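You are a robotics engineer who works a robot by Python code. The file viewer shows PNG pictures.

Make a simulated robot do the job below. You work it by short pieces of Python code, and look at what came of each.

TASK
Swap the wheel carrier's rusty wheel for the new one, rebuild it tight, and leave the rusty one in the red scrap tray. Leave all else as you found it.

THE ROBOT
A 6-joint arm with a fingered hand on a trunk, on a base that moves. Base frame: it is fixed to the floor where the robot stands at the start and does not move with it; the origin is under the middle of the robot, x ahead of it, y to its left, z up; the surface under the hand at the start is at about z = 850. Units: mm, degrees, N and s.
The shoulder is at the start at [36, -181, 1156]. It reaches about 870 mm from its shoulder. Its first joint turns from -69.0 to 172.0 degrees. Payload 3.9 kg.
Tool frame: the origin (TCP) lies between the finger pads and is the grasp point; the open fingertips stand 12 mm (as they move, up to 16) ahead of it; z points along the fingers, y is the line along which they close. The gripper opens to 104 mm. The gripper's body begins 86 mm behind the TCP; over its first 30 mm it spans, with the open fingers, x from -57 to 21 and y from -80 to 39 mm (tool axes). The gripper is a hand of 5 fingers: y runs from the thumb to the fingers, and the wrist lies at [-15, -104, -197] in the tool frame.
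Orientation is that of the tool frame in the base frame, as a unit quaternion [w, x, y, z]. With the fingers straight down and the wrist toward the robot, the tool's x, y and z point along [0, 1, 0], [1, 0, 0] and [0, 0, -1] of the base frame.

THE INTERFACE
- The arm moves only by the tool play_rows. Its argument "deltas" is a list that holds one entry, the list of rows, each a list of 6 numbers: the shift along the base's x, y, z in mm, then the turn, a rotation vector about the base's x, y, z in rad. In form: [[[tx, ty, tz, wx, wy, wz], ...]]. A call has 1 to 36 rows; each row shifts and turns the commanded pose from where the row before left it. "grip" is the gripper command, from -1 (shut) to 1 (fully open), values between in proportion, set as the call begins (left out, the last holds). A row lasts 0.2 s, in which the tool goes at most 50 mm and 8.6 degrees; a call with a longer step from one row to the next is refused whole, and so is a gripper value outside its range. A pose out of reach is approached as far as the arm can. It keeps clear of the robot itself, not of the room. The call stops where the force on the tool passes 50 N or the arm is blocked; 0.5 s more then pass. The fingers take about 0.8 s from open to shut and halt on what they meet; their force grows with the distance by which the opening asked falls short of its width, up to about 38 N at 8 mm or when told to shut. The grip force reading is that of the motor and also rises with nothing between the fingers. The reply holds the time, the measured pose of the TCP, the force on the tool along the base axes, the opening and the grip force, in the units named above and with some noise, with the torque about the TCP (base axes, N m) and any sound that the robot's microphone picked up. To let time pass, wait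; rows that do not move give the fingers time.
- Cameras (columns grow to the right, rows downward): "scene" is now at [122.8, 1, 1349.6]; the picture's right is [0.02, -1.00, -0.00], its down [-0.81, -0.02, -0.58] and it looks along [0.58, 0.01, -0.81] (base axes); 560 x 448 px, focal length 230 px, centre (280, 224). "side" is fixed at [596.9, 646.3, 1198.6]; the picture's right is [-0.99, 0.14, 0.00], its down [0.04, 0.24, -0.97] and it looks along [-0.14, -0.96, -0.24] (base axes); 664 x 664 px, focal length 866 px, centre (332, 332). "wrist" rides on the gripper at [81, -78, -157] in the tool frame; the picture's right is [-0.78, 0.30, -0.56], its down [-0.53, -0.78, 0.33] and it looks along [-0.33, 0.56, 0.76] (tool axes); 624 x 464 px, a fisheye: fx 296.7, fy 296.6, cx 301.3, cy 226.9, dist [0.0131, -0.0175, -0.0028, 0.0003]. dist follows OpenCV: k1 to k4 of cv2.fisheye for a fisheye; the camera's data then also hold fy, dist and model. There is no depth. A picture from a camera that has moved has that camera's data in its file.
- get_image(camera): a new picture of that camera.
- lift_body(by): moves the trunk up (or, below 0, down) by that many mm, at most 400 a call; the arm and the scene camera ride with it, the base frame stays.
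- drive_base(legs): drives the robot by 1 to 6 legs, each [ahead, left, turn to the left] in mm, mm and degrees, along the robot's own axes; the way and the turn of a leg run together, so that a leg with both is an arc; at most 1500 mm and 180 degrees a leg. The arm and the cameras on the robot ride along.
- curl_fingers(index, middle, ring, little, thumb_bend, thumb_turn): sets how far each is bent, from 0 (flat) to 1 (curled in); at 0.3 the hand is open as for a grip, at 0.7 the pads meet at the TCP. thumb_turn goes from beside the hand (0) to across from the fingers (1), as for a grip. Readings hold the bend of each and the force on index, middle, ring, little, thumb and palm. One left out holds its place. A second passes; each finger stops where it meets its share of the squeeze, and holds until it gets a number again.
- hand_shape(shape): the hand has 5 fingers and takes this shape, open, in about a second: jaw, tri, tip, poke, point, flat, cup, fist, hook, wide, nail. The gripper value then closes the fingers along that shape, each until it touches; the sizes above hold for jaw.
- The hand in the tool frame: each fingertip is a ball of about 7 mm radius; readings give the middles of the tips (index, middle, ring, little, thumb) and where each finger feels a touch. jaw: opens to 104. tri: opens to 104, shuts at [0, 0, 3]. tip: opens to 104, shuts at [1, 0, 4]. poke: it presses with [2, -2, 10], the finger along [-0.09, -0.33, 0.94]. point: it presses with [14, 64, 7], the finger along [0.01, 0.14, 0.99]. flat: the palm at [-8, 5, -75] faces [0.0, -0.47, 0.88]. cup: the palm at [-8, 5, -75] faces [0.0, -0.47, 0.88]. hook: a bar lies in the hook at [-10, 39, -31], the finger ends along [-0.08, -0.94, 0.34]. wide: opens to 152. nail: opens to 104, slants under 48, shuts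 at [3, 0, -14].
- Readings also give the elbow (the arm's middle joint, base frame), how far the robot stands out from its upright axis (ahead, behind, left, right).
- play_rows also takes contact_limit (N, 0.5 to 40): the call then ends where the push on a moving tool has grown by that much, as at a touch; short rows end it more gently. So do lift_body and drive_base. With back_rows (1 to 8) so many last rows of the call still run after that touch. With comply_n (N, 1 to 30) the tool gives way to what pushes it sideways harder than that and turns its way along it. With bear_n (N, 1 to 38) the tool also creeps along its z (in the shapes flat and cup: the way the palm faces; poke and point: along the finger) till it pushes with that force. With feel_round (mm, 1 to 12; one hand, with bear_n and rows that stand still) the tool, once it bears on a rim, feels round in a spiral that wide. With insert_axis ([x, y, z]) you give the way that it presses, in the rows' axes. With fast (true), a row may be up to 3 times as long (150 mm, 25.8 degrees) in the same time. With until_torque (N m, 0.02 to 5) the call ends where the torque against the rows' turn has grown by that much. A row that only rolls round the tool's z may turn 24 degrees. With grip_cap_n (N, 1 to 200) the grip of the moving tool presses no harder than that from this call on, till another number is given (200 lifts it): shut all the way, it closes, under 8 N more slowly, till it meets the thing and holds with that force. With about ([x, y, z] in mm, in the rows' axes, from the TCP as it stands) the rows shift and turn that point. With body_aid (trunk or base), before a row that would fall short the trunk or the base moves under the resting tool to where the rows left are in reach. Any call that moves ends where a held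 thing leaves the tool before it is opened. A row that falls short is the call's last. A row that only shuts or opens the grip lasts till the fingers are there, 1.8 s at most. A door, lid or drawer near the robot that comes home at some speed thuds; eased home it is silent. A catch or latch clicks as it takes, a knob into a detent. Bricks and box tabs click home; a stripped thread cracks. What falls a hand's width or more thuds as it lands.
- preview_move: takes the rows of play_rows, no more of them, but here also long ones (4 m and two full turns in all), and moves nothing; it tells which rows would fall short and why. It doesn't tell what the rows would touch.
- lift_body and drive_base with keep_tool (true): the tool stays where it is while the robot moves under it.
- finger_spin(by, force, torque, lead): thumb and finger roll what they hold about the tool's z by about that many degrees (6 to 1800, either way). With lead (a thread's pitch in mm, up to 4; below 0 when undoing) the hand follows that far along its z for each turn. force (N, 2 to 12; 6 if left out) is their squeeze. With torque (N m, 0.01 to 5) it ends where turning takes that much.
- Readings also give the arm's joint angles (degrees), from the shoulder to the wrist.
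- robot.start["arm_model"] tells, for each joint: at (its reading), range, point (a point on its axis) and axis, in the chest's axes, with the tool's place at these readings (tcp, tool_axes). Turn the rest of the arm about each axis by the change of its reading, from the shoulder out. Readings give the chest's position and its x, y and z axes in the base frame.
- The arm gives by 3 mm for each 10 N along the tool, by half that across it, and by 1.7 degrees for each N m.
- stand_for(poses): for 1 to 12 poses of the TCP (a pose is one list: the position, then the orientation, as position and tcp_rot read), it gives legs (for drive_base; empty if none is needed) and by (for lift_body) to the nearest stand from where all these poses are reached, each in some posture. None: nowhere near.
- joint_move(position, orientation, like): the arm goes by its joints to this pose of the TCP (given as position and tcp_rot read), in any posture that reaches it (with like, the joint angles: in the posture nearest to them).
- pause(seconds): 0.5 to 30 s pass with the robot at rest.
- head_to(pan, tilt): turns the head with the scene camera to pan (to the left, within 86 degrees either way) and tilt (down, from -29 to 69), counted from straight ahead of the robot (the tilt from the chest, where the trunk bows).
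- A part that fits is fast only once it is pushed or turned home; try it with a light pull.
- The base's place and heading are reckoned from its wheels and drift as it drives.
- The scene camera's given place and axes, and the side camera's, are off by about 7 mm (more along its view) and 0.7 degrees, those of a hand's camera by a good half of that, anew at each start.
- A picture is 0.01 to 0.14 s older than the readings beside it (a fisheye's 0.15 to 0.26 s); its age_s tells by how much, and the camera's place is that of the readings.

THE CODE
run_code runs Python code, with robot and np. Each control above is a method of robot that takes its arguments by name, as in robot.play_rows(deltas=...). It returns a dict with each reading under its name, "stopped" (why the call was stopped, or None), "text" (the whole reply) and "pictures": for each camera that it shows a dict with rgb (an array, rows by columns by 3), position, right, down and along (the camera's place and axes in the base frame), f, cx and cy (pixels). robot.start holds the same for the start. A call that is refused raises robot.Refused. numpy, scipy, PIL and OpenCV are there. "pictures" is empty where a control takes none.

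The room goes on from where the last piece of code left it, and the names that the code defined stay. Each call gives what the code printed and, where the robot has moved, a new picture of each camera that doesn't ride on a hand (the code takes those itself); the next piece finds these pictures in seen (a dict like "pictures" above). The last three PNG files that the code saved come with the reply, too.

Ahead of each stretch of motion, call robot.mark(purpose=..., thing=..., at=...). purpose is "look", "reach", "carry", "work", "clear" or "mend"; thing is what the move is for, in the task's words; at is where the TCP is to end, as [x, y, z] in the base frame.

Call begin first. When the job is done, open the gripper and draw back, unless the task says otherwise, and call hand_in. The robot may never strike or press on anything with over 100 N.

Request:
begin()

```text
The code runs in /workdir/runs/start0.
time: 0.0
position: [604.8, 85.3, 1210.9]
tcp_rot: [0.001, 0.708, 0.707, 0.0]
contact_force: [-0.7, 0.8, -0.3]
torque: [-0.02, 0.03, 0.03]
grip_width: 103.8
grasp_force: 0.0
shape: jaw
bend: [0.3, 0.3, 0.3, 0.3, 0.3, 0.97]
finger forces: [0.0, 0.0, 0.1, 0.1, 0.0, 0.0]
fingertips: [[6.1, 58.5, 2.9], [-10.4, 59.1, 3.8], [-28.5, 59.4, 0.5], [-42.8, 56.3, -19.7], [0.1, -59.0, 2.1]]
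joint angles: [92.4, -23.0, 0.0, 63.6, 163.7, 114.6, -169.0]
elbow: [346.0, -51.4, 1165.8]
trunk travel left (down, up): [-264.0, 193.0]
robot x, y, heading: [1.4, 4.6, 0.2]
stands out: [680.0, 284.0, 284.0, 284.0]
chest position: [-0.2, -1.1, 1158.5]
chest axes: [[0.9948, 0.0001, -0.1015], [0.0, 1.0, 0.0006], [0.1015, -0.0006, 0.9948]]
head pan, tilt: [1.3, 48.7]
at 0 s; pictures: scene, side
```

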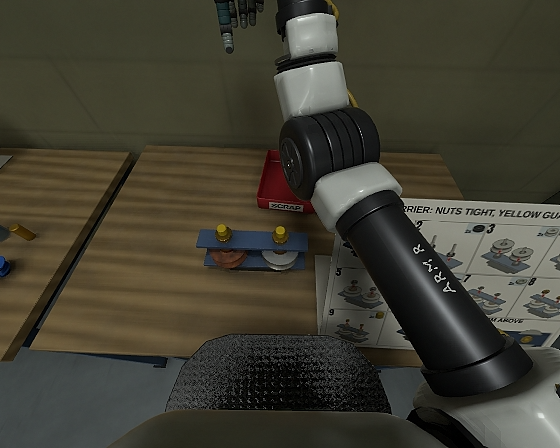

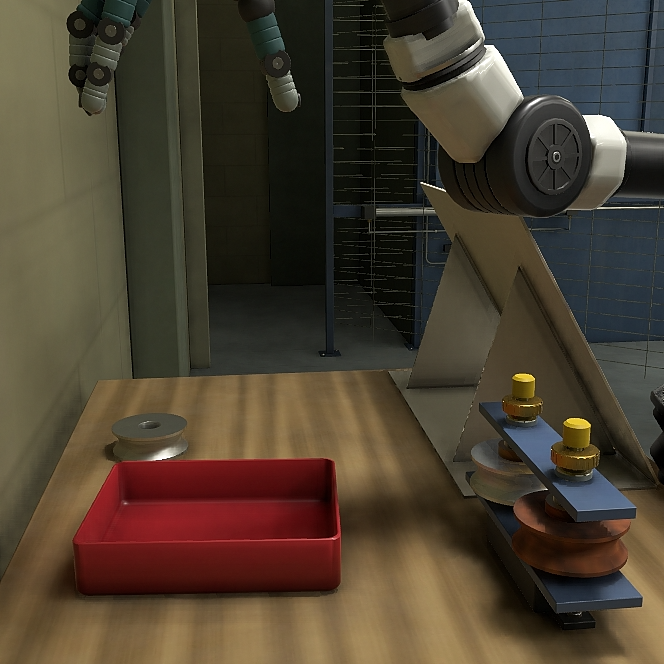

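```python
import os, json
from PIL import Image
print(os.getcwd())
print({k:v for k,v in robot.start.items() if k not in('pictures','text')})
def save(p,name,box=None,s=2):
    im=Image.fromarray(p['rgb'])
    if box: im=im.crop(box)
    im=im.resize((int(im.width*s),int(im.height*s)),Image.LANCZOS); im.save(name)
P={}
for c in ['scene','side','wrist']:
    r=robot.get_image(camera=c); P[c]=r['pictures'][c]; print(c,{k:v for k,v in P[c].items() if k!='rgb'})
save(P['scene'],'a.png',(300,180,560,360),5)
save(P['side'],'b.png',(440,350,664,650),4)
save(P['wrist'],'c.png',None,2)
```

```text
/workdir/runs/start0
{'stopped': None, 'time': 0.0, 'position': [604.8, 85.3, 1210.9], 'tcp_rot': [0.001, 0.708, 0.707, 0.0], 'contact_force': [-0.7, 0.8, -0.3], 'torque': [-0.02, 0.03, 0.03], 'grip_width': 103.8, 'grasp_force': 0.0, 'shape': 'jaw', 'bend': [0.3, 0.3, 0.3, 0.3, 0.3, 0.97], 'finger forces': [0.0, 0.0, 0.1, 0.1, 0.0, 0.0], 'fingertips': [[6.1, 58.5, 2.9], [-10.4, 59.1, 3.8], [-28.5, 59.4, 0.5], [-42.8, 56.3, -19.7], [0.1, -59.0, 2.1]], 'joint angles': [92.4, -23.0, 0.0, 63.6, 163.7, 114.6, -169.0], 'elbow': [346.0, -51.4, 1165.8], 'trunk travel left (down, up)': [-264.0, 193.0], 'robot x, y, heading': [1.4, 4.6, 0.2], 'stands out': [680.0, 284.0, 284.0, 284.0], 'chest position': [-0.2, -1.1, 1158.5], 'chest axes': [[0.9948, 0.0001, -0.1015], [0.0, 1.0, 0.0006], [0.1015, -0.0006, 0.9948]], 'head pan, tilt': [1.3, 48.7], 'arm_model': {'at': [92.43, -22.98, 0.0, 63.59, 163.69, 114.62, -169.04], 'range': [[-66.0, 170.0], [-23.0, 147.0], [0.0, 0.0], [2.0, 144.0], [-164.0, 164.0], [-115.0, 115.0], [-172.0, 172.0]], 'point': [[37.1, -110.9, 0.9], [37.1, -180.6, 1.0], [128.4, -141.8, 5.1], [340.1, -51.4, 44.4], [401.1, -24.0, 120.8], [468.7, 72.5, 300.8], [506.2, 72.3, 260.5]],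 'axis': [[-0.0001, -1.0, 0.0006], [0.0449, -0.0006, -0.999], [0.0, 0.0, 0.0], [0.3899, -0.9207, 0.0181], [0.369, 0.1742, 0.913], [-0.1373, 0.9817, -0.1318], [0.6819, -0.0028, -0.7314]], 'slides': [False, False, False, False, False, False, False], 'tcp': [593.2, 86.8, 115.5], 'tool_axes': [[0.0018, 1.0, -0.0022], [0.9945, -0.0016, 0.1044], [0.1044, -0.0024, -0.9945]]}}
scene {'position': array([1.2280e+02, 1.0000e+00, 1.3496e+03]), 'right': array([ 0.0219, -0.9998, -0.0029]), 'down': array([-0.8144, -0.0161, -0.5801]), 'along': array([ 0.5799,  0.015 , -0.8145]), 'f': 229.8, 'cx': 280.0, 'cy': 224.0, 'age_s': 0.039}
side {'position': array([ 596.9,  646.3, 1198.6]), 'right': array([-0.9895,  0.1443,  0.    ]), 'down': array([ 0.035 ,  0.2399, -0.9702]), 'along': array([-0.14  , -0.96  , -0.2424]), 'f': 866.2, 'cx': 332.0, 'cy': 332.0, 'age_s': 0.111}
wrist {'position': array([ 527. ,  166.1, 1368.4]), 'right': array([ 0.2941, -0.7756,  0.5585]), 'down': array([-0.7762, -0.5348, -0.334 ]), 'along': array([ 0.5577, -0.3352, -0.7593]), 'f': 296.7, 'cx': 301.3, 'cy': 226.9, 'fy': 296.6, 'dist': array([ 0.0131, -0.0175, -0.0028,  0.0003]), 'model': 'fisheye', 'age_s': 0.242}
at 0 s; pictures: a.png, b.png, c.png
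```

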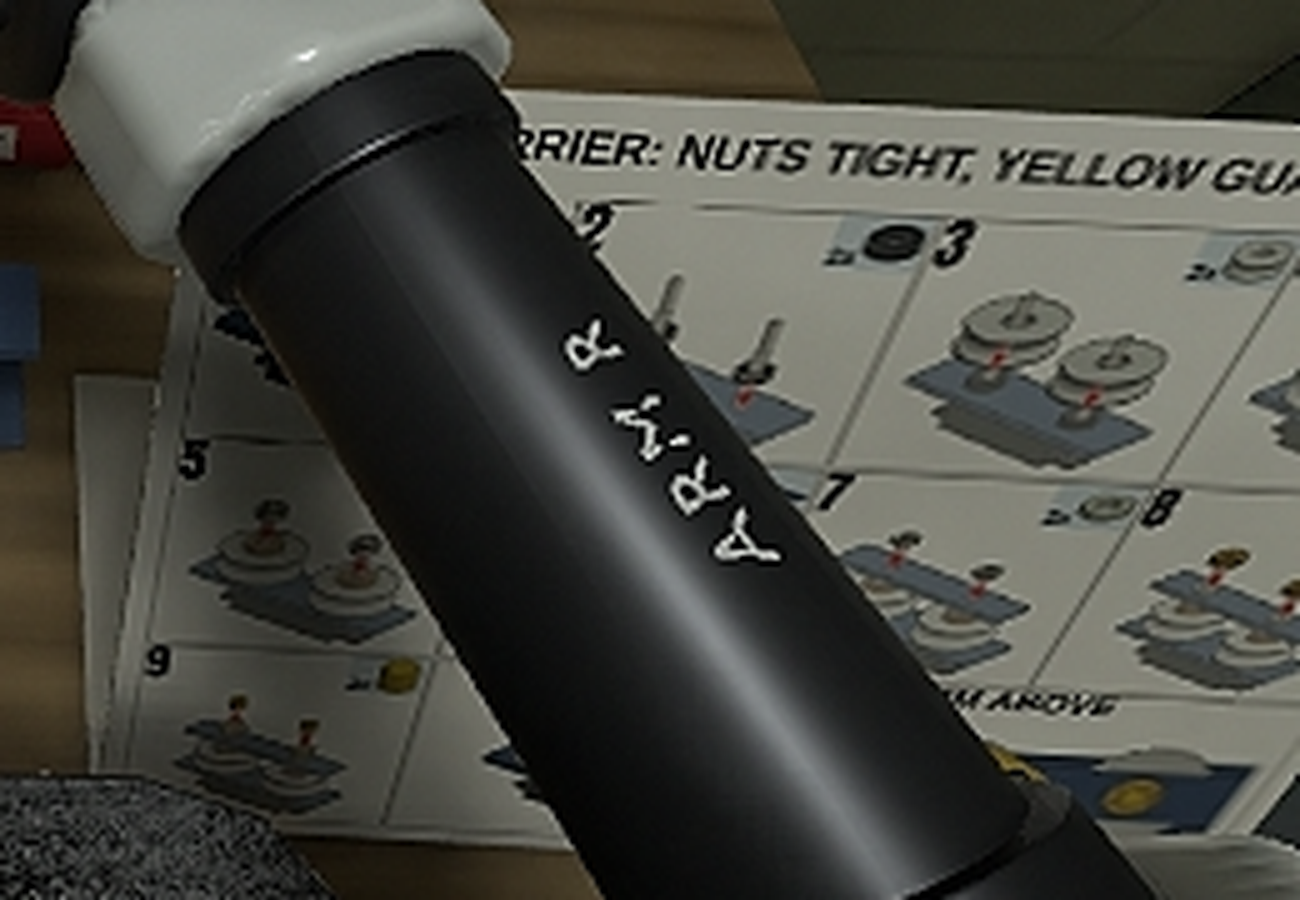

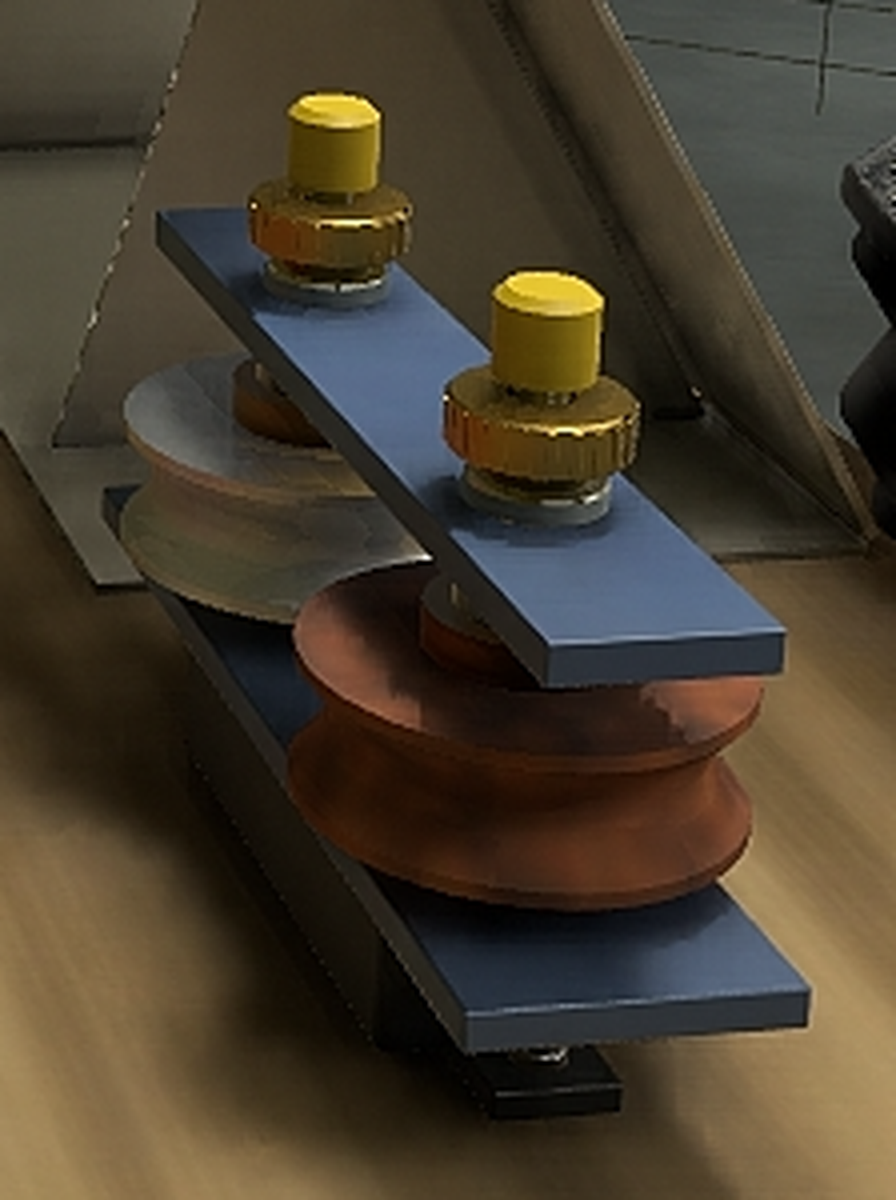

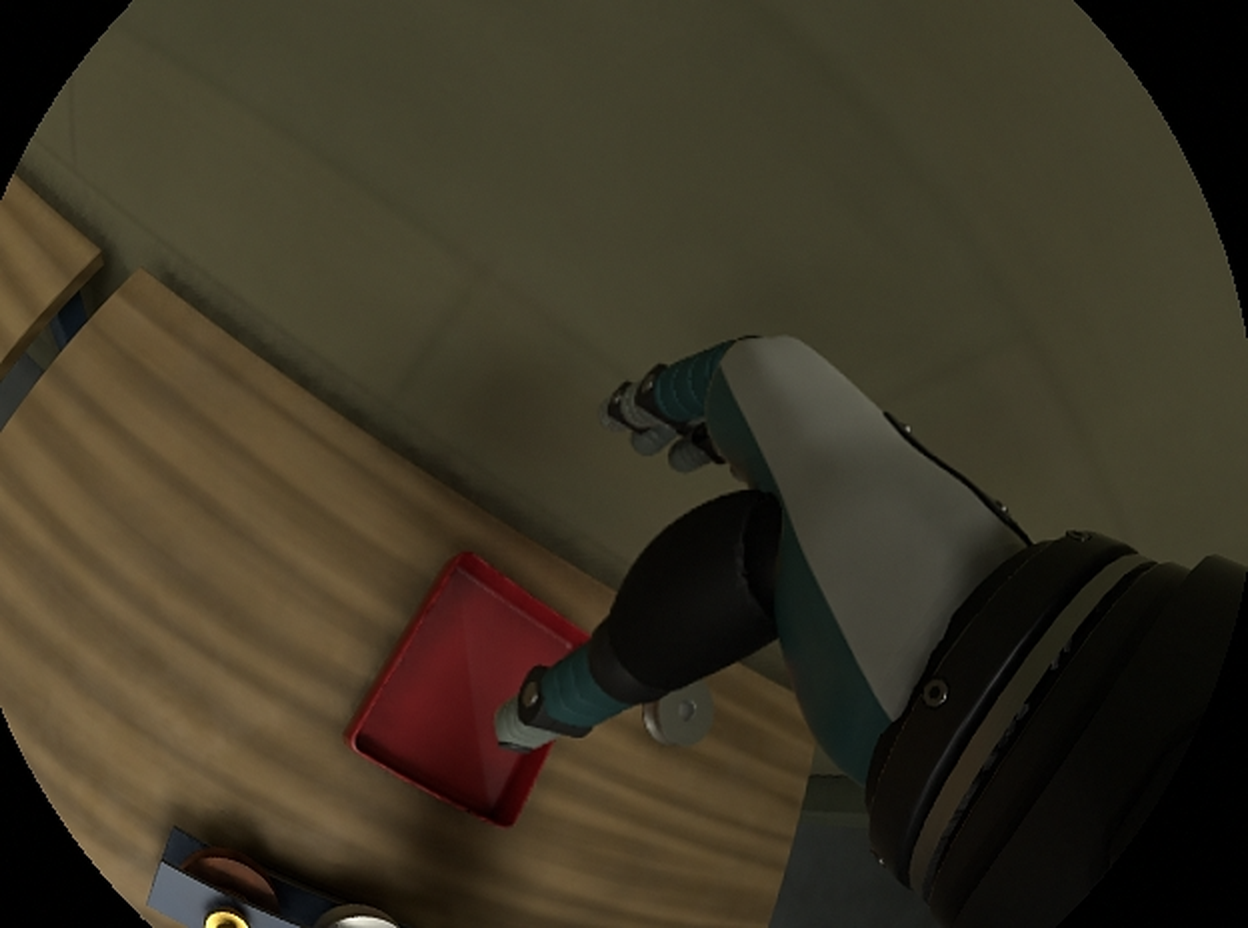

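```python
import cv2
from scipy.spatial.transform import Rotation as Rot
def ray(p,u,v):
    if p.get('model')=='fisheye':
        K=np.array([[p['f'],0,p['cx']],[0,p['fy'],p['cy']],[0,0,1.]])
        x,y=cv2.fisheye.undistortPoints(np.array([[[u,v]]],float),K,np.array(p['dist'],float))[0,0]
    else:
        x=(u-p['cx'])/p['f']; y=(v-p['cy'])/p['f']
    d=np.array(p['along'])+x*np.array(p['right'])+y*np.array(p['down'])
    return np.array(p['position'],float),d/np.linalg.norm(d)
def proj(p,X):
    X=np.atleast_2d(np.array(X,float))-np.array(p['position'])
    c=np.stack([X@p['right'],X@p['down'],X@p['along']],1)
    if p.get('model')=='fisheye':
        r=np.hypot(c[:,0],c[:,1]); th=np.arctan2(r,c[:,2]); k=p['dist']
        td=th*(1+k[0]*th**2+k[1]*th**4+k[2]*th**6+k[3]*th**8)
        o=np.stack([p['cx']+p['f']*td*c[:,0]/r,p['cy']+p['fy']*td*c[:,1]/r],1)
    else:
        o=np.stack([p['cx']+p['f']*c[:,0]/c[:,2],p['cy']+p['f']*c[:,1]/c[:,2]],1)
    return o[0] if len(o)==1 else o
def tri(*rs):
    A=np.zeros((3,3));b=np.zeros(3)
    for o,d in rs:
        M=np.eye(3)-np.outer(d,d);A+=M;b+=M@o
    X=np.linalg.solve(A,b)
    return X.round(1),[round(float(np.linalg.norm(np.cross(X-o,d))),1) for o,d in rs]
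def onz(p,u,v,z):
    o,d=ray(p,u,v); return (o+d*(z-o[2])/d[2]).round(1)
save(P['scene'],'a.png',(180,200,330,290),8)
save(P['side'],'b.png',(60,380,360,610),4)
save(P['scene'],'c.png',(0,130,560,380),2.5)
P0=dict(P)
```

```text
at 0 s; pictures: a.png, b.png, c.png
```

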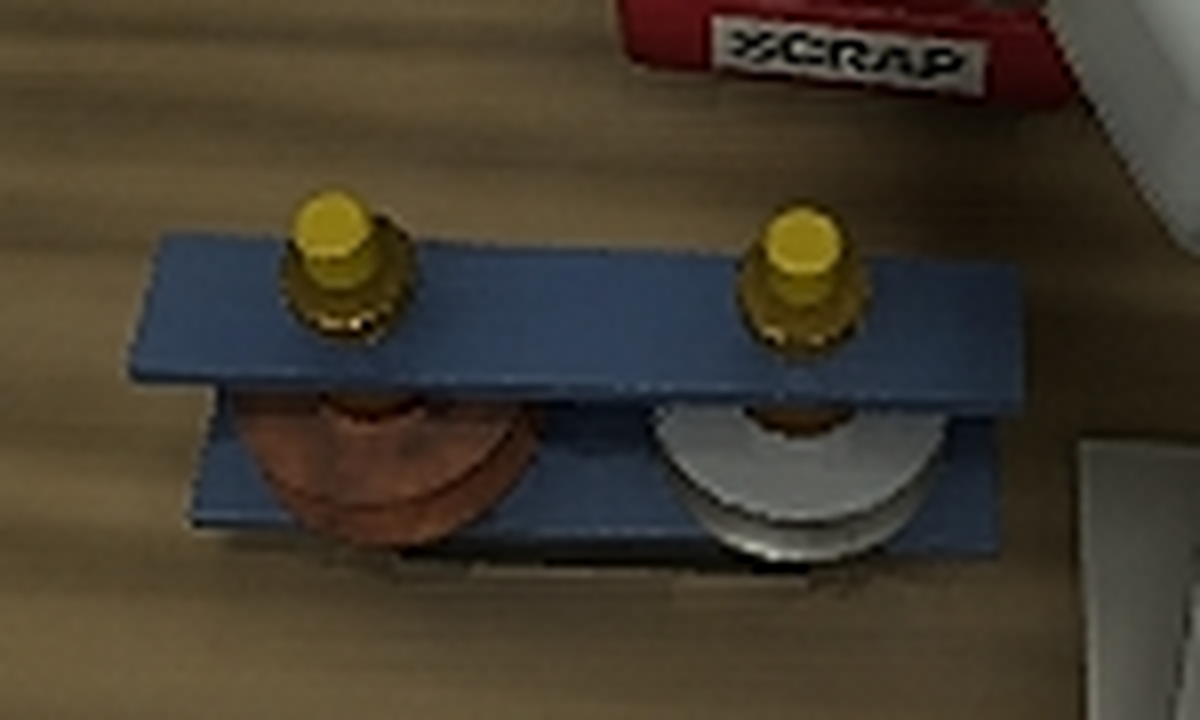

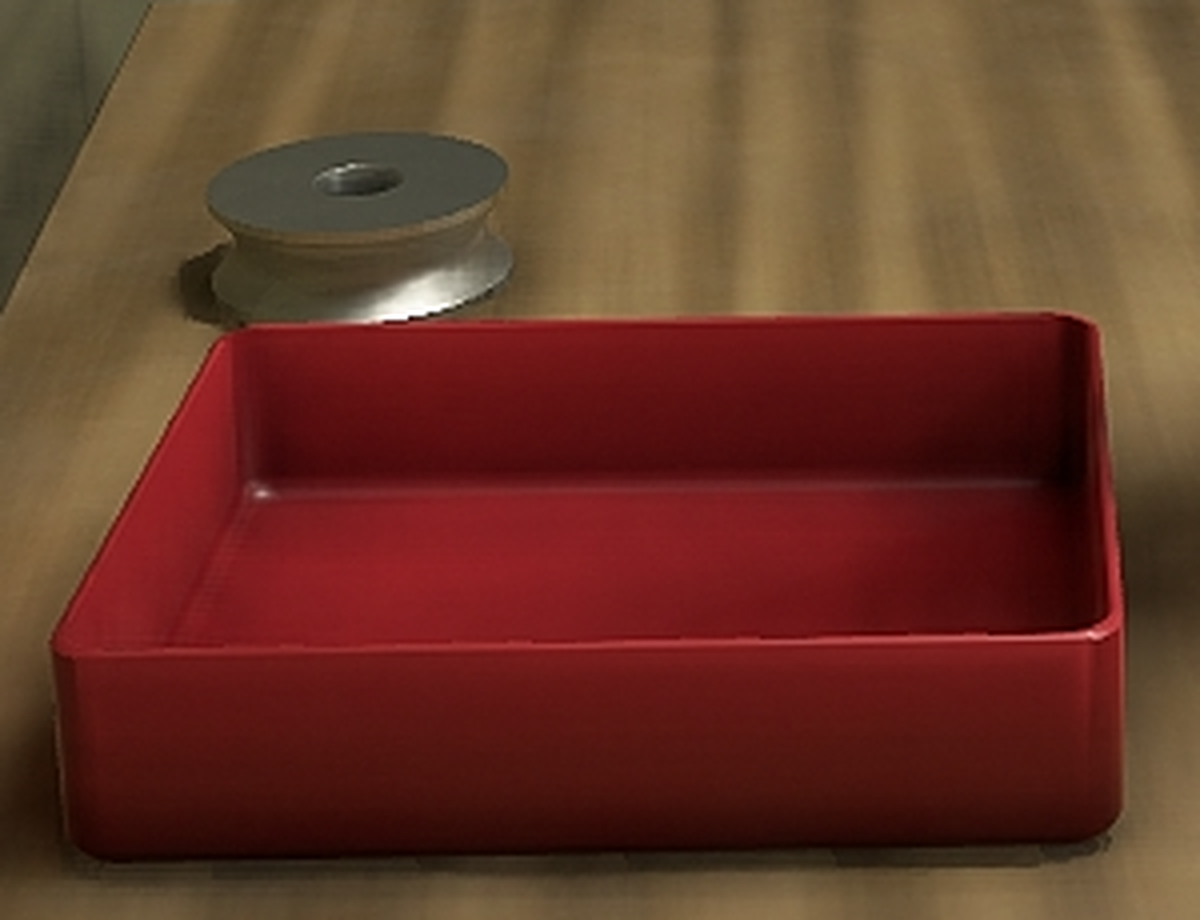

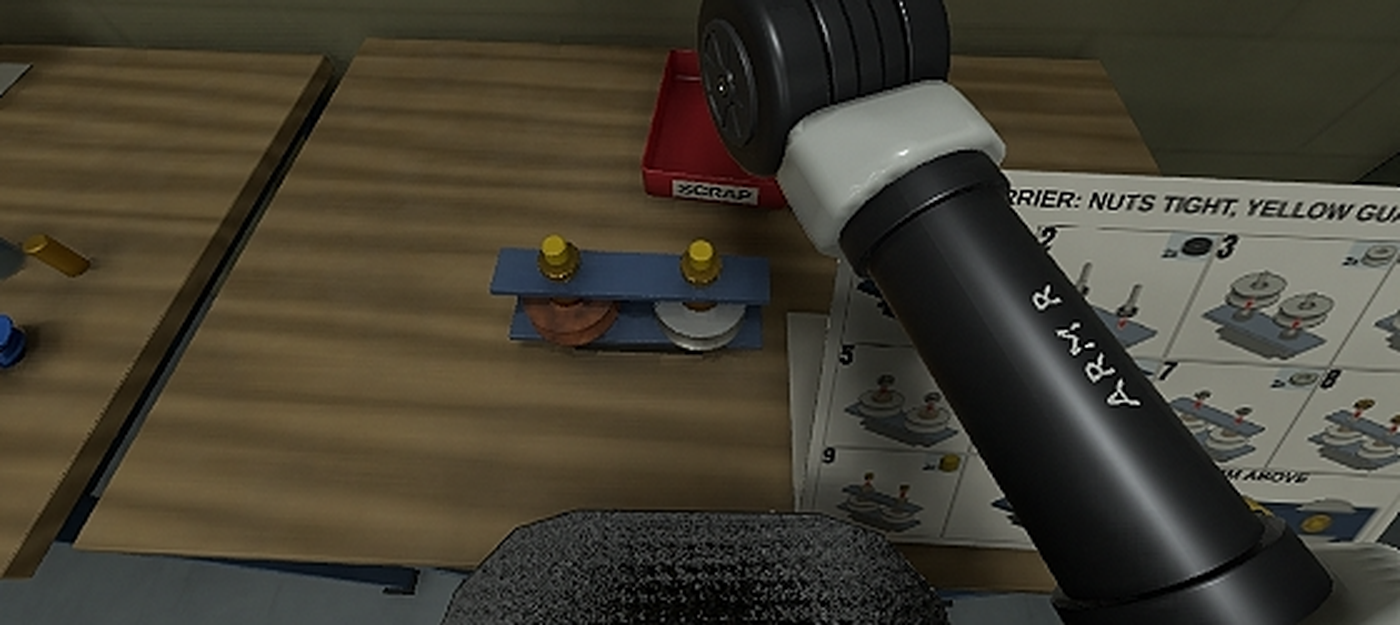

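```python
sc,sd,wr=P0['scene'],P0['side'],P0['wrist']
def S(x,y): return ray(sc,180+x/8-.5,200+y/8-.5)
def D(x,y): return ray(sd,440+x/4-.5,350+y/4-.5)
def D2(x,y): return ray(sd,60+x/4-.5,380+y/4-.5)
def W(x,y): return ray(wr,x/2-.5,y/2-.5)
print('capL top',tri(S(332,223),D(548,290)))
print('capR top',tri(S(803,238),D(334,108)))
print('top plate L far',tri(S(165,234),D(549,645),W(160,862)))
print('top plate L far',tri(S(165,234),D(549,645)))
print('top plate L near',tri(S(130,373),D(786,631)))
print('top plate R far',tri(S(1022,268),D(158,211)))
print('bot plate L near',tri(S(192,520),D(810,989)))
print('bot plate L far',tri(W(175,827),D(468,1012)))
print('wheel new',tri(W(686,709),D2(358,179)))
print('tray corner near-left top',tri(W(346,738),D2(1115,635)))
print('tray corner far-left top',tri(W(466,552),D2(58,652)))
print('tray corner near-right top',tri(W(511,827),D2(1095,318)))
for u,v in [(100,380),(388,370)]: print(onz(sd,u,v,850))
for u,v in [(146,146),(440,154),(31,349),(316,255),(320,345)]: print(onz(sc,u,v,850))
print('tray bottom',onz(sd,60+1110/4,380+838/4,850),onz(sc,180+630/8,200+66/8,850), tri(S(630,66),D2(1110,838)))
```

```text
capL top (array([357. , 118.7, 999.1]), [5.3, 5.3])
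capR top (array([354.4,   9.9, 999.1]), [5.6, 5.6])
top plate L far (array([377.9, 170.9, 961.1]), [5.3, 6.5, 2.9])
top plate L far (array([378.6, 173.6, 961.2]), [5.6, 5.6])
top plate L near (array([339. , 173.6, 960.3]), [5.2, 5.2])
top plate R far (array([372.1, -44.4, 960.6]), [6.0, 6.0])
bot plate L near (array([330. , 174.4, 897. ]), [5.6, 5.6])
bot plate L far (array([383.3, 167.4, 890.1]), [4.0, 4.0])
wheel new (array([ 667.1, -241.2,  881.8]), [3.5, 3.5])
tray corner near-left top (array([513.9,  74.9, 899.1]), [4.9, 4.9])
tray corner far-left top (array([702.6,  46.5, 895.8]), [2.2, 2.2])
tray corner near-right top (array([494.9, -83.3, 895.6]), [5.4, 5.4])
[ 746.3 -513.5  850. ]
[ 349.3 -503.8  850. ]
[807.1 490.5 850. ]
[ 781.2 -527.   850. ]
[173.  484.1 850. ]
[387.6 -79.4 850. ]
[191.9 -73.7 850. ]
tray bottom [507.7  63.3 850. ] [531.6  71.  850. ] (array([515.2,  73.3, 862.1]), [7.1, 7.1])
at 0 s; pictures: none, as the robot has not moved
```

```python
AM=robot.start['arm_model']
from scipy.optimize import least_squares
JI=[0,1,3,4,5,6]
def fk(q):
    R=np.eye(3);t=np.zeros(3);pts=[]
    for i in range(7):
        p=np.array(AM['point'][i]);a=np.array(AM['axis'][i])
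        pts.append(R@p+t)
        if i==2: continue
        Ri=Rot.from_rotvec(a/np.linalg.norm(a)*np.radians(q[i]-AM['at'][i])).as_matrix()
        t=R@(p-Ri@p)+t; R=R@Ri
    return R@np.array(AM['tcp'])+t, R@np.array(AM['tool_axes']).T, np.array(pts)
def q2R(q): return Rot.from_quat([q[1],q[2],q[3],q[0]]).as_matrix()
def R2q(R):
    x,y,z,w=Rot.from_matrix(R).as_quat(); return [w,x,y,z]
R0=np.array([[0,1,0],[1,0,0],[0,0,-1.]]).T
def Ry(yaw): return Rot.from_euler('z',yaw,degrees=True).as_matrix()@R0
lo=np.array([AM['range'][i][0] for i in JI]);hi=np.array([AM['range'][i][1] for i in JI])
def ik(X,R,cp,cR,q0):
    Xc=cR.T@(np.array(X)-cp);Rc=cR.T@R
    def full(x):
        q=np.zeros(7);q[JI]=x;return q
    def f(x):
        p,Rr,_=fk(full(x));return np.r_[p-Xc,200*Rot.from_matrix(Rr@Rc.T).as_rotvec()]
    s=least_squares(f,np.clip(np.array(q0)[JI],lo+.01,hi-.01),bounds=(lo,hi))
    q=full(s.x);return q,np.linalg.norm(s.fun),(cR@fk(q)[2].T).T+cp
cp0=np.array(robot.start['chest position']);cR0=np.array(robot.start['chest axes']).T
q0=robot.start['joint angles']
np.set_printoptions(suppress=True,linewidth=170,precision=1)
print((cR0@fk(q0)[2].T).T+cp0)
for X in [(355,119,1060),(355,119,990),(355,10,990),(355,119,915),(355,280,865),(667,-241,875),(600,0,900)]:
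    for yaw in (0,30,60):
        q,e,pts=ik(X,Ry(yaw),cp0,cR0,q0);print(X,yaw,q,round(e,1),pts[3],pts[5])
print('board top', tri(ray(sd,421,183),ray(sc,345,198)))
print(robot.stand_for(poses=[list(X)+R2q(R0) for X in [(355,119,1060),(355,119,990),(355,10,990),(355,119,915),(355,280,865),(667,-241,875),(600,0,900)]]))
save(P['scene'],'a.png',(0,280,560,448),2.5)
```

```text
[[  36.8 -112.  1155.6]
 [  36.8 -181.7 1155.6]
 [ 128.  -142.9 1150.4]
 [ 342.6  -52.4 1168. ]
 [ 411.1  -25.  1237.8]
 [ 496.6   71.4 1410. ]
 [ 529.8   71.3 1366.1]]
(355, 119, 1060) 0 [  34.3  -23.     0.   132.1  164.   115.  -172. ] 201.9 [209.1 -52.4 902.6] [ 348.6  -63.5 1182. ]
(355, 119, 1060) 30 [  41.6  -23.     0.   121.1  164.   115.  -172. ] 242.0 [239.5 -52.4 926.3] [ 393.1  -43.2 1198.2]
(355, 119, 1060) 60 [  49.7  -23.     0.   107.7  164.   115.  -172. ] 309.5 [269.9 -52.4 957.2] [ 441.5  -16.2 1215.7]
(355, 119, 990) 0 [  26.9  -23.     0.   130.1  164.   115.  -172. ] 184.0 [174.7 -52.4 882.3] [ 357.8  -59.9 1135.3]
(355, 119, 990) 30 [  33.9  -23.     0.   118.9  164.   115.  -172. ] 228.6 [207.  -52.4 901.2] [ 404.   -38.9 1143.2]
(355, 119, 990) 60 [  42.3  -23.     0.   104.3  164.   115.  -172. ] 299.7 [242.3 -52.4 928.8] [ 457.4   -9.3 1151.2]
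(355, 10, 990) 0 [  19.  -23.    0.  144.  164.  115. -172.] 123.7 [136.3 -52.4 866.1] [ 294.9  -82.7 1133.5]
(355, 10, 990) 30 [  23.   -23.     0.   138.8  164.   115.  -172. ] 193.8 [156.  -52.4 873.7] [ 319.2  -74.8 1139.1]
(355, 10, 990) 60 [  28.7  -23.     0.   130.1  164.   115.  -172. ] 282.3 [183.5 -52.4 887. ] [ 358.3  -59.9 1145.8]
(355, 119, 915) 0 [  21.7  -23.     0.   124.9  164.   115.  -172. ] 166.7 [149.6 -52.4 871.1] [ 373.8  -50.4 1088.6]
(355, 119, 915) 30 [  28.6  -23.     0.   113.3  164.   115.  -172. ] 214.1 [183.  -52.4 886.7] [ 420.   -27.7 1088.8]
(355, 119, 915) 60 [  37.5  -23.     0.    97.2  164.   115.  -172. ] 287.5 [222.7 -52.4 912.5] [ 475.3    5.7 1087. ]
(355, 280, 865) 0 [  36.4  -23.     0.    89.6  164.   115.  -171. ] 276.2 [218.1 -52.4 909. ] [ 489.7   21.6 1044.6]
(355, 280, 865) 30 [  43.   -23.     0.    77.7  164.   114.7 -172. ] 296.1 [245.3 -52.4 931.5] [ 520.5   45.5 1042.6]
(355, 280, 865) 60 [  51.   -23.     0.    59.3  164.   108.4 -172. ] 343.1 [274.4 -52.4 962.6] [ 552.    78.5 1020.8]
(667, -241, 875) 0 [  49.3    4.8    0.    79.1  164.    84.9 -172. ] 80.1 [ 285.9 -209.2  937.4] [ 569.5 -158.6 1058.2]
(667, -241, 875) 30 [  46.1    3.3    0.    80.1  164.    77.4 -172. ] 172.0 [ 273.8 -200.9  923.6] [ 560.9 -147.3 1034.5]
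(667, -241, 875) 60 [  38.7    3.2    0.    84.7  164.    64.  -172. ] 269.2 [ 242.1 -200.   894.9] [ 533.9 -144.8  991.8]
(600, 0, 900) 0 [  44.4  -16.4    0.    91.1  164.    95.  -172. ] 31.3 [258.5 -88.2 926.5] [ 509.9  -19.6 1098.8]
(600, 0, 900) 30 [  50.3  -18.1    0.    80.4  164.    94.3 -172. ] 124.6 [279.  -79.1 952.6] [ 538.     7.4 1104.4]
(600, 0, 900) 60 [  90.5  -21.4    0.     2.   161.    68.5 -172. ] 206.6 [ 346.3  -61.  1157.6] [ 604.1  104.5 1094.7]
board top (array([ 382.7,  -99.3, 1115.4]), [36.6, 36.6])
{'stopped': None, 'text': 'legs: [[-150.0, -75.0, 0.0], [0.0, 0.0, 60.0]]\nby: 100.0', 'legs': [[-150.0, -75.0, 0.0], [0.0, 0.0, 60.0]], 'by': 100.0, 'pictures': {}}
at 0 s; pictures: scene, side, a.png
```

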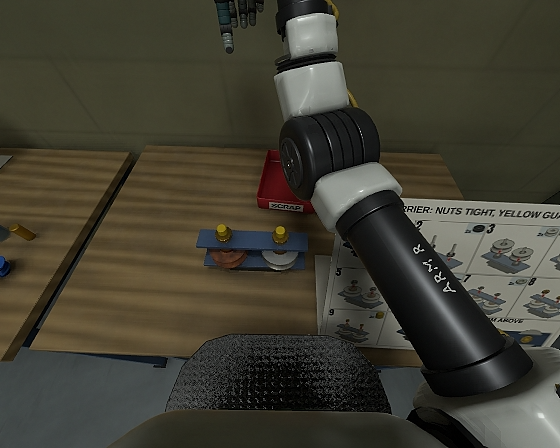

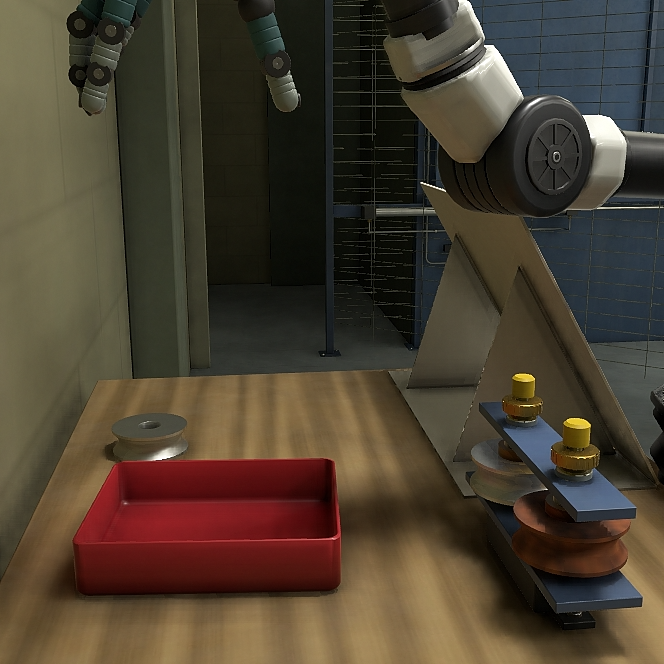

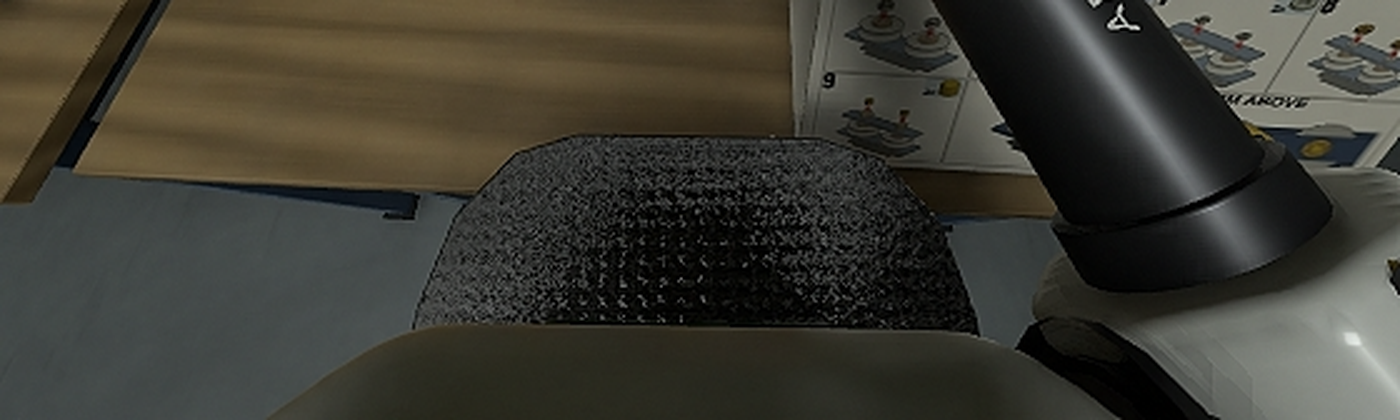

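```python
o1,d1=ray(sc,404,198);_,d2=ray(sc,559,205);n=np.cross(d1,d2)
o,d=ray(sd,421,183);t=(o1-o)@n/(d@n);print('board top far',o+t*d)
print('table leg foot',onz(sc,160,366,0))
def chest(bx,by,h,z,bow=3):
    Rz=Rot.from_euler('z',h,degrees=True).as_matrix()
    return np.array([bx,by,z]),Rz@Rot.from_euler('y',bow,degrees=True).as_matrix()
qf=[60,0,0,70,-16,-90,11]
T=[(355,119,1060),(355,10,1060),(355,10,990),(355,119,915),(355,260,865),(480,260,865),(667,-241,875),(600,0,900)]
for st in [(0,0,0,1340),(-100,150,0,1340),(-150,200,0,1340),(-200,150,0,1300),(-150,-75,60,1260)]:
    cp,cR=chest(*st);print(st)
    for yaw in (0,30):
      for X in T:
        q,e,pts=ik(X,Ry(yaw),cp,cR,qf);print('  ',X,yaw,q,round(e,1),'el',pts[3].round(),'wr',pts[5].round())
```

```text
[369. -29. 896.]
   (480, 260, 865) 30 [ 56.2 -23.    0.    2.   63.2 -32.7 -70. ] 147.1 el [ 299.  -51. 1181.] wr [490.  42. 947.]
   (667, -241, 875) 30 [ 46.8   7.1   0.   46.4  28.3 -60.9 -40.8] 0.0 el [ 286. -221. 1123.] wr [ 584. -306. 1072.]
   (600, 0, 900) 30 [ 30.9 -22.5   0.   71.5  -5.3 -66.8 -24.6] 0.0 el [ 207.  -54. 1083.] wr [ 517.  -65. 1097.]
(-100, 150, 0, 1340)
   (355, 119, 1060) 0 [  23.4  -23.     0.   119.3   -6.9 -108.3   -5. ] 81.1 el [  72.   99. 1064.] wr [ 297.   -8. 1250.]
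   (355, 10, 1060) 0 [  19.8  -23.     0.   125.7  -20.1 -104.2  -12.7] 11.3 el [  54.   99. 1056.] wr [ 256.  -21. 1257.]
   (355, 10, 990) 0 [ 10.1 -23.    0.  121.2 -18.8 -89.9 -11.5] 5.8 el [   5.   99. 1041.] wr [ 253.  -13. 1187.]
   (355, 119, 915) 0 [  7.2 -23.    0.  107.   -7.4 -78.1  -8.1] 63.8 el [ -10.   99. 1037.] wr [ 283.   16. 1099.]
   (355, 260, 865) 0 [ 13.  -23.    0.   84.    7.  -65.9  -8.4] 134.5 el [  20.   99. 1044.] wr [ 328.   69. 1010.]
   (480, 260, 865) 0 [ 43.6 -23.    0.   37.2  -8.6 -49.8  11.4] 89.9 el [ 159.   99. 1128.] wr [ 453.  142. 1041.]
   (667, -241, 875) 0 [ 62.3  12.5   0.   13.7  17.5 -29.3 -18.9] 61.3 el [ 231. -102. 1201.] wr [ 489. -226. 1077.]
   (600, 0, 900) 0 [ 47.4  -7.8   0.   44.4  -9.7 -52.5   7. ] 0.0 el [ 188.   14. 1126.] wr [ 495.  -15. 1097.]
   (355, 119, 1060) 30 [  23.2  -23.     0.   120.8    4.3 -111.8  -26.5] 45.3 el [  71.   99. 1064.] wr [ 300.   -7. 1246.]
   (355, 10, 1060) 30 [  21.2  -11.7    0.   127.8    6.8 -113.5  -25. ] 0.0 el [  67.   36. 1041.] wr [ 272.  -55. 1257.]
   (355, 10, 990) 30 [  12.4  -10.3    0.   123.1    8.2 -100.4  -27.4] 0.0 el [  21.   29. 1023.] wr [ 272.  -55. 1187.]
   (355, 119, 915) 30 [  8.1 -23.    0.  108.7   2.5 -84.4 -34.5] 28.1 el [  -5.   99. 1038.] wr [ 288.   16. 1103.]
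   (355, 260, 865) 30 [ 13.6 -23.    0.   85.2  16.9 -71.3 -36.2] 97.3 el [  23.   99. 1045.] wr [ 333.   73. 1012.]
   (480, 260, 865) 30 [ 39.2 -23.    0.   48.4   6.5 -55.8 -25.3] 54.5 el [ 142.   99. 1111.] wr [ 443.  131. 1042.]
   (667, -241, 875) 30 [ 62.7  15.9   0.   17.2  38.6 -41.  -59.6] 81.9 el [ 227. -121. 1205.] wr [ 486. -253. 1083.]
   (600, 0, 900) 30 [ 54.   -2.3   0.   37.5  18.5 -56.7 -34.4] 0.0 el [ 213.  -18. 1155.] wr [ 517.  -65. 1097.]
(-150, 200, 0, 1340)
   (355, 119, 1060) 0 [  27.4  -23.     0.   111.9  -16.1 -101.4   -6.3] 36.0 el [  41.  149. 1074.] wr [ 272.   55. 1257.]
   (355, 10, 1060) 0 [  24.9  -10.     0.   118.2   -9.9 -102.8   -4.8] 0.0 el [  37.   77. 1048.] wr [ 250.   -5. 1257.]
   (355, 10, 990) 0 [ 16.8  -9.1   0.  113.7  -8.3 -90.4  -3.6] 0.0 el [  -5.   71. 1029.] wr [ 250.   -5. 1187.]
   (355, 119, 915) 0 [ 12.5 -23.    0.  100.1 -17.7 -73.4  -4.7] 19.1 el [ -33.  149. 1044.] wr [ 261.   78. 1110.]
   (355, 260, 865) 0 [ 18.8 -23.    0.   78.5  -4.5 -64.   -2.3] 91.9 el [  -0.  149. 1054.] wr [ 309.  125. 1036.]
   (480, 260, 865) 0 [ 47.9 -23.    0.   28.4 -24.3 -43.7  23.6] 41.3 el [ 124.  149. 1145.] wr [ 414.  202. 1054.]
   (667, -241, 875) 0 [ 62.6  14.7   0.   13.9  19.8 -24.7 -21.9] 112.2 el [ 179.  -65. 1204.] wr [ 434. -199. 1082.]
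   (600, 0, 900) 0 [ 65.4  -2.5   0.   10.   -4.5 -33.5   4.9] 13.2 el [ 194.   34. 1213.] wr [ 478.  -14. 1097.]
   (355, 119, 1060) 30 [  27.4  -23.     0.   114.1   -5.2 -106.   -29.5] 1.0 el [  41.  149. 1074.] wr [ 273.   52. 1257.]
   (355, 10, 1060) 30 [  26.1    4.5    0.   118.8   23.  -107.2  -16.7] 0.0 el [  45.   -6. 1048.] wr [ 272.  -55. 1257.]
   (355, 10, 990) 30 [ 18.8   3.9   0.  113.8  21.3 -95.8 -21.2] 0.0 el [   7.   -3. 1030.] wr [ 272.  -55. 1187.]
   (355, 119, 915) 30 [ 14.3 -18.4   0.  102.6   0.3 -82.  -31.5] 0.0 el [ -21.  124. 1037.] wr [ 272.   54. 1112.]
   (355, 260, 865) 30 [ 18.7 -23.    0.   81.5   7.  -69.3 -32. ] 55.6 el [  -1.  149. 1054.] wr [ 309.  124. 1039.]
   (480, 260, 865) 30 [ 42.2 -23.    0.   44.2  -4.6 -51.  -19. ] 9.5 el [ 103.  149. 1122.] wr [ 405.  184. 1059.]
   (667, -241, 875) 30 [ 63.1  17.5   0.   17.1  39.4 -35.6 -61.5] 131.1 el [ 176.  -80. 1208.] wr [ 432. -219. 1089.]
   (600, 0, 900) 30 [ 65.9   1.8   0.   15.1  25.6 -43.3 -43.8] 28.4 el [ 195.    9. 1216.] wr [ 479.  -56. 1099.]
(-200, 150, 0, 1300)
   (355, 119, 1060) 0 [  40.6  -23.     0.    97.1  -13.5 -102.4    0.2] 52.8 el [  47.   99. 1076.] wr [ 289.   35. 1259.]
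   (355, 10, 1060) 0 [  35.9  -18.5    0.   106.3  -18.8 -101.6   -5.2] 0.0 el [  33.   74. 1052.] wr [ 250.   -5. 1257.]
   (355, 10, 990) 0 [ 27.9 -17.6   0.  103.6 -17.1 -91.   -4. ] 0.0 el [  -2.   69. 1026.] wr [ 250.   -5. 1187.]
   (355, 119, 915) 0 [ 25.5 -23.    0.   88.9 -15.4 -77.8  -0.3] 39.9 el [ -18.   99. 1029.] wr [ 277.   51. 1108.]
   (355, 260, 865) 0 [ 36.  -23.    0.   59.2  -2.3 -65.    4.3] 109.4 el [  29.   99. 1060.] wr [ 338.  112. 1037.]
   (480, 260, 865) 0 [ 65.8 -23.    0.    2.  -20.1 -30.   29.7] 56.1 el [ 122.   99. 1187.] wr [ 392.  164. 1051.]
   (667, -241, 875) 0 [ 66.5  10.6   0.   12.8  12.2 -24.2 -14.2] 125.8 el [ 142.  -91. 1181.] wr [ 412. -207. 1076.]
   (600, 0, 900) 0 [ 69.   -6.7   0.    8.7 -11.3 -32.1  12.7] 40.4 el [ 150.    8. 1193.] wr [ 442.  -17. 1095.]
   (355, 119, 1060) 30 [  39.6  -23.     0.   100.4   -2.1 -105.2  -23.2] 17.6 el [  43.   99. 1073.] wr [ 285.   31. 1255.]
   (355, 10, 1060) 30 [  38.    -7.3    0.   107.5   10.9 -109.2  -20.9] 0.0 el [  51.   11. 1048.] wr [ 272.  -55. 1257.]
   (355, 10, 990) 30 [ 30.4  -6.9   0.  104.5  10.8 -98.9 -23.7] 0.0 el [  16.    9. 1022.] wr [ 272.  -55. 1187.]
   (355, 119, 915) 30 [ 25.3 -23.    0.   92.3  -4.1 -82.5 -28.2] 5.1 el [ -19.   99. 1029.] wr [ 276.   47. 1111.]
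   (355, 260, 865) 30 [ 34.1 -23.    0.   64.4   9.8 -68.5 -26.8] 72.9 el [  21.   99. 1054.] wr [ 332.  108. 1035.]
   (480, 260, 865) 30 [ 66.7 -23.    0.    6.4   3.7 -34.1 -15.6] 23.3 el [ 124.   99. 1191.] wr [ 397.  161. 1057.]
   (667, -241, 875) 30 [ 67.   13.2   0.   16.3  34.2 -34.1 -55.8] 142.5 el [ 140. -106. 1186.] wr [ 410. -227. 1080.]
   (600, 0, 900) 30 [ 69.6  -2.9   0.   14.   19.5 -40.  -36.7] 52.3 el [ 153.  -14. 1196.] wr [ 446.  -56. 1096.]
(-150, -75, 60, 1260)
   (355, 119, 1060) 0 [  26.6    0.6    0.   124.5  -41.4 -115.    30.3] 29.8 el [108.   4. 968.] wr [ 222.  112. 1232.]
   (355, 10, 1060) 0 [   3.4   19.4    0.   144.   -27.7 -115.    45.2] 60.1 el [ 137. -160.  947.] wr [ 199.    8. 1198.]
   (355, 10, 990) 0 [ -10.5   52.9    0.   144.    15.1 -115.    87.4] 9.3 el [ 245. -280. 1058.] wr [ 251.    6. 1182.]
   (355, 119, 915) 0 [   9.6    6.5    0.   118.1  -25.8 -103.6   49.4] 0.0 el [ 92. -93. 936.] wr [ 250.  104. 1112.]
   (355, 260, 865) 0 [ 25.1  -6.9   0.   85.6 -38.4 -88.   56. ] 0.0 el [ 67.  19. 966.] wr [ 251.  245. 1062.]
   (480, 260, 865) 0 [ 36.9   7.4   0.   66.5 -24.6 -80.   56.8] 0.0 el [ 166.   26. 1004.] wr [ 376.  245. 1062.]
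   (667, -241, 875) 0 [-43.5  87.8   0.   63.6  73.7 -21.5  57.4] 20.2 el [ 317. -289. 1229.] wr [ 587. -252. 1067.]
   (600, 0, 900) 0 [  4.4  55.4   0.   90.1  22.6 -73.9  64.4] 0.0 el [ 278. -239. 1072.] wr [ 496.  -15. 1097.]
   (355, 119, 1060) 30 [  16.1   40.4    0.   139.3   24.4 -115.    50.2] 9.3 el [ 254. -165. 1021.] wr [ 278.   42. 1254.]
   (355, 10, 1060) 30 [   5.5   62.4    0.   144.    37.2 -115.    66.8] 57.1 el [ 297. -248. 1107.] wr [ 272.   28. 1257.]
   (355, 10, 990) 30 [ -13.1   55.8    0.   144.    17.  -102.1   66. ] 44.5 el [ 251. -290. 1072.] wr [ 252.    5. 1177.]
   (355, 119, 915) 30 [  1.   21.5   0.  127.1   0.4 -94.   36.9] 0.0 el [ 140. -176.  950.] wr [ 272.   54. 1112.]
   (355, 260, 865) 30 [ 19.9  -1.6   0.   96.5 -19.2 -80.8  27.5] 0.0 el [ 80. -20. 951.] wr [ 272.  195. 1062.]
   (480, 260, 865) 30 [ 31.2  13.5   0.   77.2  -4.3 -72.7  27.1] 0.0 el [181. -17. 990.] wr [ 397.  195. 1062.]
   (667, -241, 875) 30 [-45.   92.8   0.   49.6 157.1 -24.9 -44.3] 0.0 el [ 327. -271. 1248.] wr [ 584. -306. 1072.]
   (600, 0, 900) 30 [-10.8  71.6   0.   91.2  46.1 -46.8  43.7] 0.0 el [ 299. -286. 1150.] wr [ 517.  -65. 1097.]
at 0 s; pictures: none, as the robot has not moved
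```

```python
o1,d1=ray(sc,404,198);_,d2=ray(sc,559,205);n=np.cross(d1,d2)
o,d=ray(sd,421,183);t=(o1-o)@n/(d@n);print('board top far',o+t*d)
print('table leg foot',onz(sc,160,366,0))
for u,v in [(421,183),(530,212),(660,483)]:
    o,d=ray(sd,u,v)
    print([ (o+d*(y-o[1])/d[1]).round() for y in (-90,-500)])
# fast IK by damped Newton
PT=np.array(AM['point']);AX=np.array(AM['axis']);AT=np.array(AM['at'])
def rodr(a,t):
    K=np.array([[0,-a[2],a[1]],[a[2],0,-a[0]],[-a[1],a[0],0]]);return np.eye(3)+np.sin(t)*K+(1-np.cos(t))*K@K
AXn=[a/max(np.linalg.norm(a),1e-9) for a in AX]
TA=np.array(AM['tool_axes']).T;TC=np.array(AM['tcp'])
def fkj(x):
    R=np.eye(3);t=np.zeros(3);ps=[];As=[]
    for k,i in enumerate(JI):
        ps.append(R@PT[i]+t);As.append(R@AXn[i])
        Ri=rodr(AXn[i],np.radians(x[k]-AT[i]));t=R@(PT[i]-Ri@PT[i])+t;R=R@Ri
    return R@TC+t,R@TA,np.array(ps),np.array(As)
def ik2(X,R,cp,cR,x0,it=25):
    Xc=cR.T@(np.array(X,float)-cp);Rc=cR.T@R;x=np.array(x0,float)
    for _ in range(it):
        p,Rr,ps,As=fkj(x);E=Rc@Rr.T
        w=.5*np.array([E[2,1]-E[1,2],E[0,2]-E[2,0],E[1,0]-E[0,1]])
        e=np.r_[Xc-p,200*w]
        if np.linalg.norm(e)<.3:break
        J=np.vstack([np.cross(As,p-ps).T,200*As.T])
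        dx=np.degrees(J.T@np.linalg.solve(J@J.T+100*np.eye(6),e));dx*=min(1,25/np.abs(dx).max())
        x=np.clip(x+dx,lo,hi)
    return x,np.linalg.norm(e),ps@cR.T+cp
xf=[40,0,80,0,-80,0]
import time;t0=time.time()
T=[(355,119,1040),(355,10,1040),(355,119,915),(355,240,865),(460,200,865)]
res=[]
for bx in (-200,-100,0):
  for by in (0,100,200,300):
    for h in (-15,0,15,30,45):
        cp,cR=chest(bx,by,h,1345,2)
        for yaw in (0,):
            m=99;
            for X in T:
                x,e,ps=ik2(X,Ry(yaw),cp,cR,xf);m=min(m,min((x-lo).min(),(hi-x).min()) if e<1 else -e)
            ex=[]
            for X in [(667,-241,875),(600,0,900)]:
                best=-999
                for yw in (-45,-20,0,30):
                    x,e,ps=ik2(X,Ry(yw),cp,cR,xf);best=max(best,min((x-lo).min(),(hi-x).min()) if e<1 else -e)
                ex.append(round(best))
            res.append((round(m,1),bx,by,h,ex))
res.sort(reverse=True)
for r in res[:30]:print(r)
print(time.time()-t0)
```

```text
board top far [ 324.4 -438.9 1115.5]
table leg foot [197.9 608.3   0. ]
[array([ 412.,  -90., 1142.]), array([ 309., -500., 1111.])]
[array([ 312.,  -90., 1116.]), array([ 154., -500., 1070.])]
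[array([163., -90., 848.]), array([ -78., -500.,  652.])]
(np.float64(14.4), -200, 300, 15, [-195, -42])
(np.float64(11.6), -200, 0, 45, [-62, 50])
(np.float64(6.2), -200, 100, 30, [-99, 35])
(np.float64(1.6), -200, 200, 15, [-139, -29])
(np.float64(0.5), -100, 0, 45, [61, 57])
(np.float64(0.0), -200, 0, 30, [-76, 17])
(np.float64(-7.9), -200, 300, 0, [-210, -77])
(np.float64(-64.4), -100, 100, 30, [32, 53])
(np.float64(-69.7), -100, 200, 30, [-42, 60])
(np.float64(-72.4), -200, 200, 30, [-147, 35])
(np.float64(-73.9), -200, 100, 45, [-100, 57])
(np.float64(-81.1), -200, 100, 15, [-122, -31])
(np.float64(-88.9), -100, 100, 45, [49, 55])
(np.float64(-90.1), -100, 300, 0, [-128, 30])
(np.float64(-95.0), -100, 200, 15, [-60, 44])
(np.float64(-102.5), 0, 200, 30, [60, 42])
(np.float64(-108.1), 0, 300, 15, [-15, 54])
(np.float64(-134.1), -100, 300, 15, [-113, 49])
(np.float64(-136.7), -200, 200, 0, [-175, -68])
(np.float64(-155.9), -200, 0, 15, [-102, -46])
(np.float64(-158.1), 0, 300, 30, [34, 42])
(np.float64(-160.7), -100, 0, 30, [47, 39])
(np.float64(-161.8), 0, 100, 45, [7, 34])
(np.float64(-162.1), -100, 200, 45, [-31, 46])
(np.float64(-166.4), -100, 300, 45, [-135, 38])
(np.float64(-170.5), -200, 300, -15, [-242, -117])
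(np.float64(-172.6), 0, 200, 45, [5, 31])
(np.float64(-180.7), 0, 300, 0, [-46, 39])
(np.float64(-184.3), -100, 300, 30, [-111, 66])
(np.float64(-209.7), -200, 300, 30, [-215, 11])
9.536958456039429
at 0 s; pictures: none, as the robot has not moved
```

```python
def segpts(a,b,n=8): return a+(b-a)*np.linspace(0,1,n)[:,None]
BP=np.array([[170+(z-850)*.56,y,z] for z in np.linspace(850,1118,12) for y in np.linspace(-85,-450,16)])
def clear(ps):
    pts=np.vstack([segpts(ps[1],ps[2]),segpts(ps[2],ps[4])])
    db=np.linalg.norm(pts[:,None]-BP[None],axis=2).min()
    return db-60
def solve(X,yaw,cp,cR):
    best=None
    for x0 in ([20,20,100,0,-90,30],[10,50,90,20,-70,50],[40,0,60,0,-60,0]):
        x,e,ps=ik2(X,Ry(yaw),cp,cR,x0,18)
        m=min((x-lo).min(),(hi-x).min()) if e<1 else -e
        if best is None or m>best[0]: best=(m,x,ps)
        if e<1: break
    return best
t0=time.time();res=[]
T=[(355,119,1030),(355,10,1030),(355,65,1020),(355,119,915),(380,220,865),(450,150,865)]
for bx in (-180,-140,-100):
  for by in (-60,-20,20,60,100):
    for h in (30,37,45,52):
        cp,cR=chest(bx,by,h,1340,2)
        m=99;c=999
        for X in T:
            mm,x,ps=solve(X,0,cp,cR);m=min(m,mm);c=min(c,clear(ps))
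            if m<0:break
        if m<0: continue
        mm,x,ps=solve((667,-241,872),-10,cp,cR)
        res.append((round(float(m),1),round(c),bx,by,h,round(mm),round(clear(ps))))
res.sort(reverse=True)
for r in res[:30]:print(r)
print(time.time()-t0)
```

```text
(10.6, 78, -180, 60, 37, -61, -38)
(9.4, 78, -180, -60, 45, -14, -24)
(8.8, 72, -180, -20, 45, -26, -36)
(8.6, 80, -180, 20, 37, -52, -43)
(8.3, 82, -180, 100, 30, -82, -34)
(7.4, 69, -180, 20, 45, -40, -36)
(6.9, 73, -140, -20, 45, 44, -37)
(6.9, 63, -180, -60, 52, 14, -12)
(6.1, 84, -180, -20, 37, -39, -42)
(5.1, 73, -140, -60, 45, 46, -37)
(5.0, 85, -180, 60, 30, -68, -32)
(4.6, 47, -100, -60, 52, 52, -19)
(4.4, 75, -140, 60, 37, -7, -18)
(4.4, 53, -140, -60, 52, 53, -34)
(3.9, 81, -140, 20, 37, 25, -29)
(3.6, 81, -140, 100, 30, -41, 14)
(2.0, 87, -180, -60, 37, -34, -43)
(2.0, 65, -140, 20, 45, 39, -34)
(1.9, 88, -180, 20, 30, -58, -32)
(0.9, 52, -140, -20, 52, 50, -28)
(0.3, 85, -140, 60, 30, -28, -40)
(0.3, 72, -100, -20, 45, 63, -40)
2.614879608154297
at 0 s; pictures: none, as the robot has not moved
```

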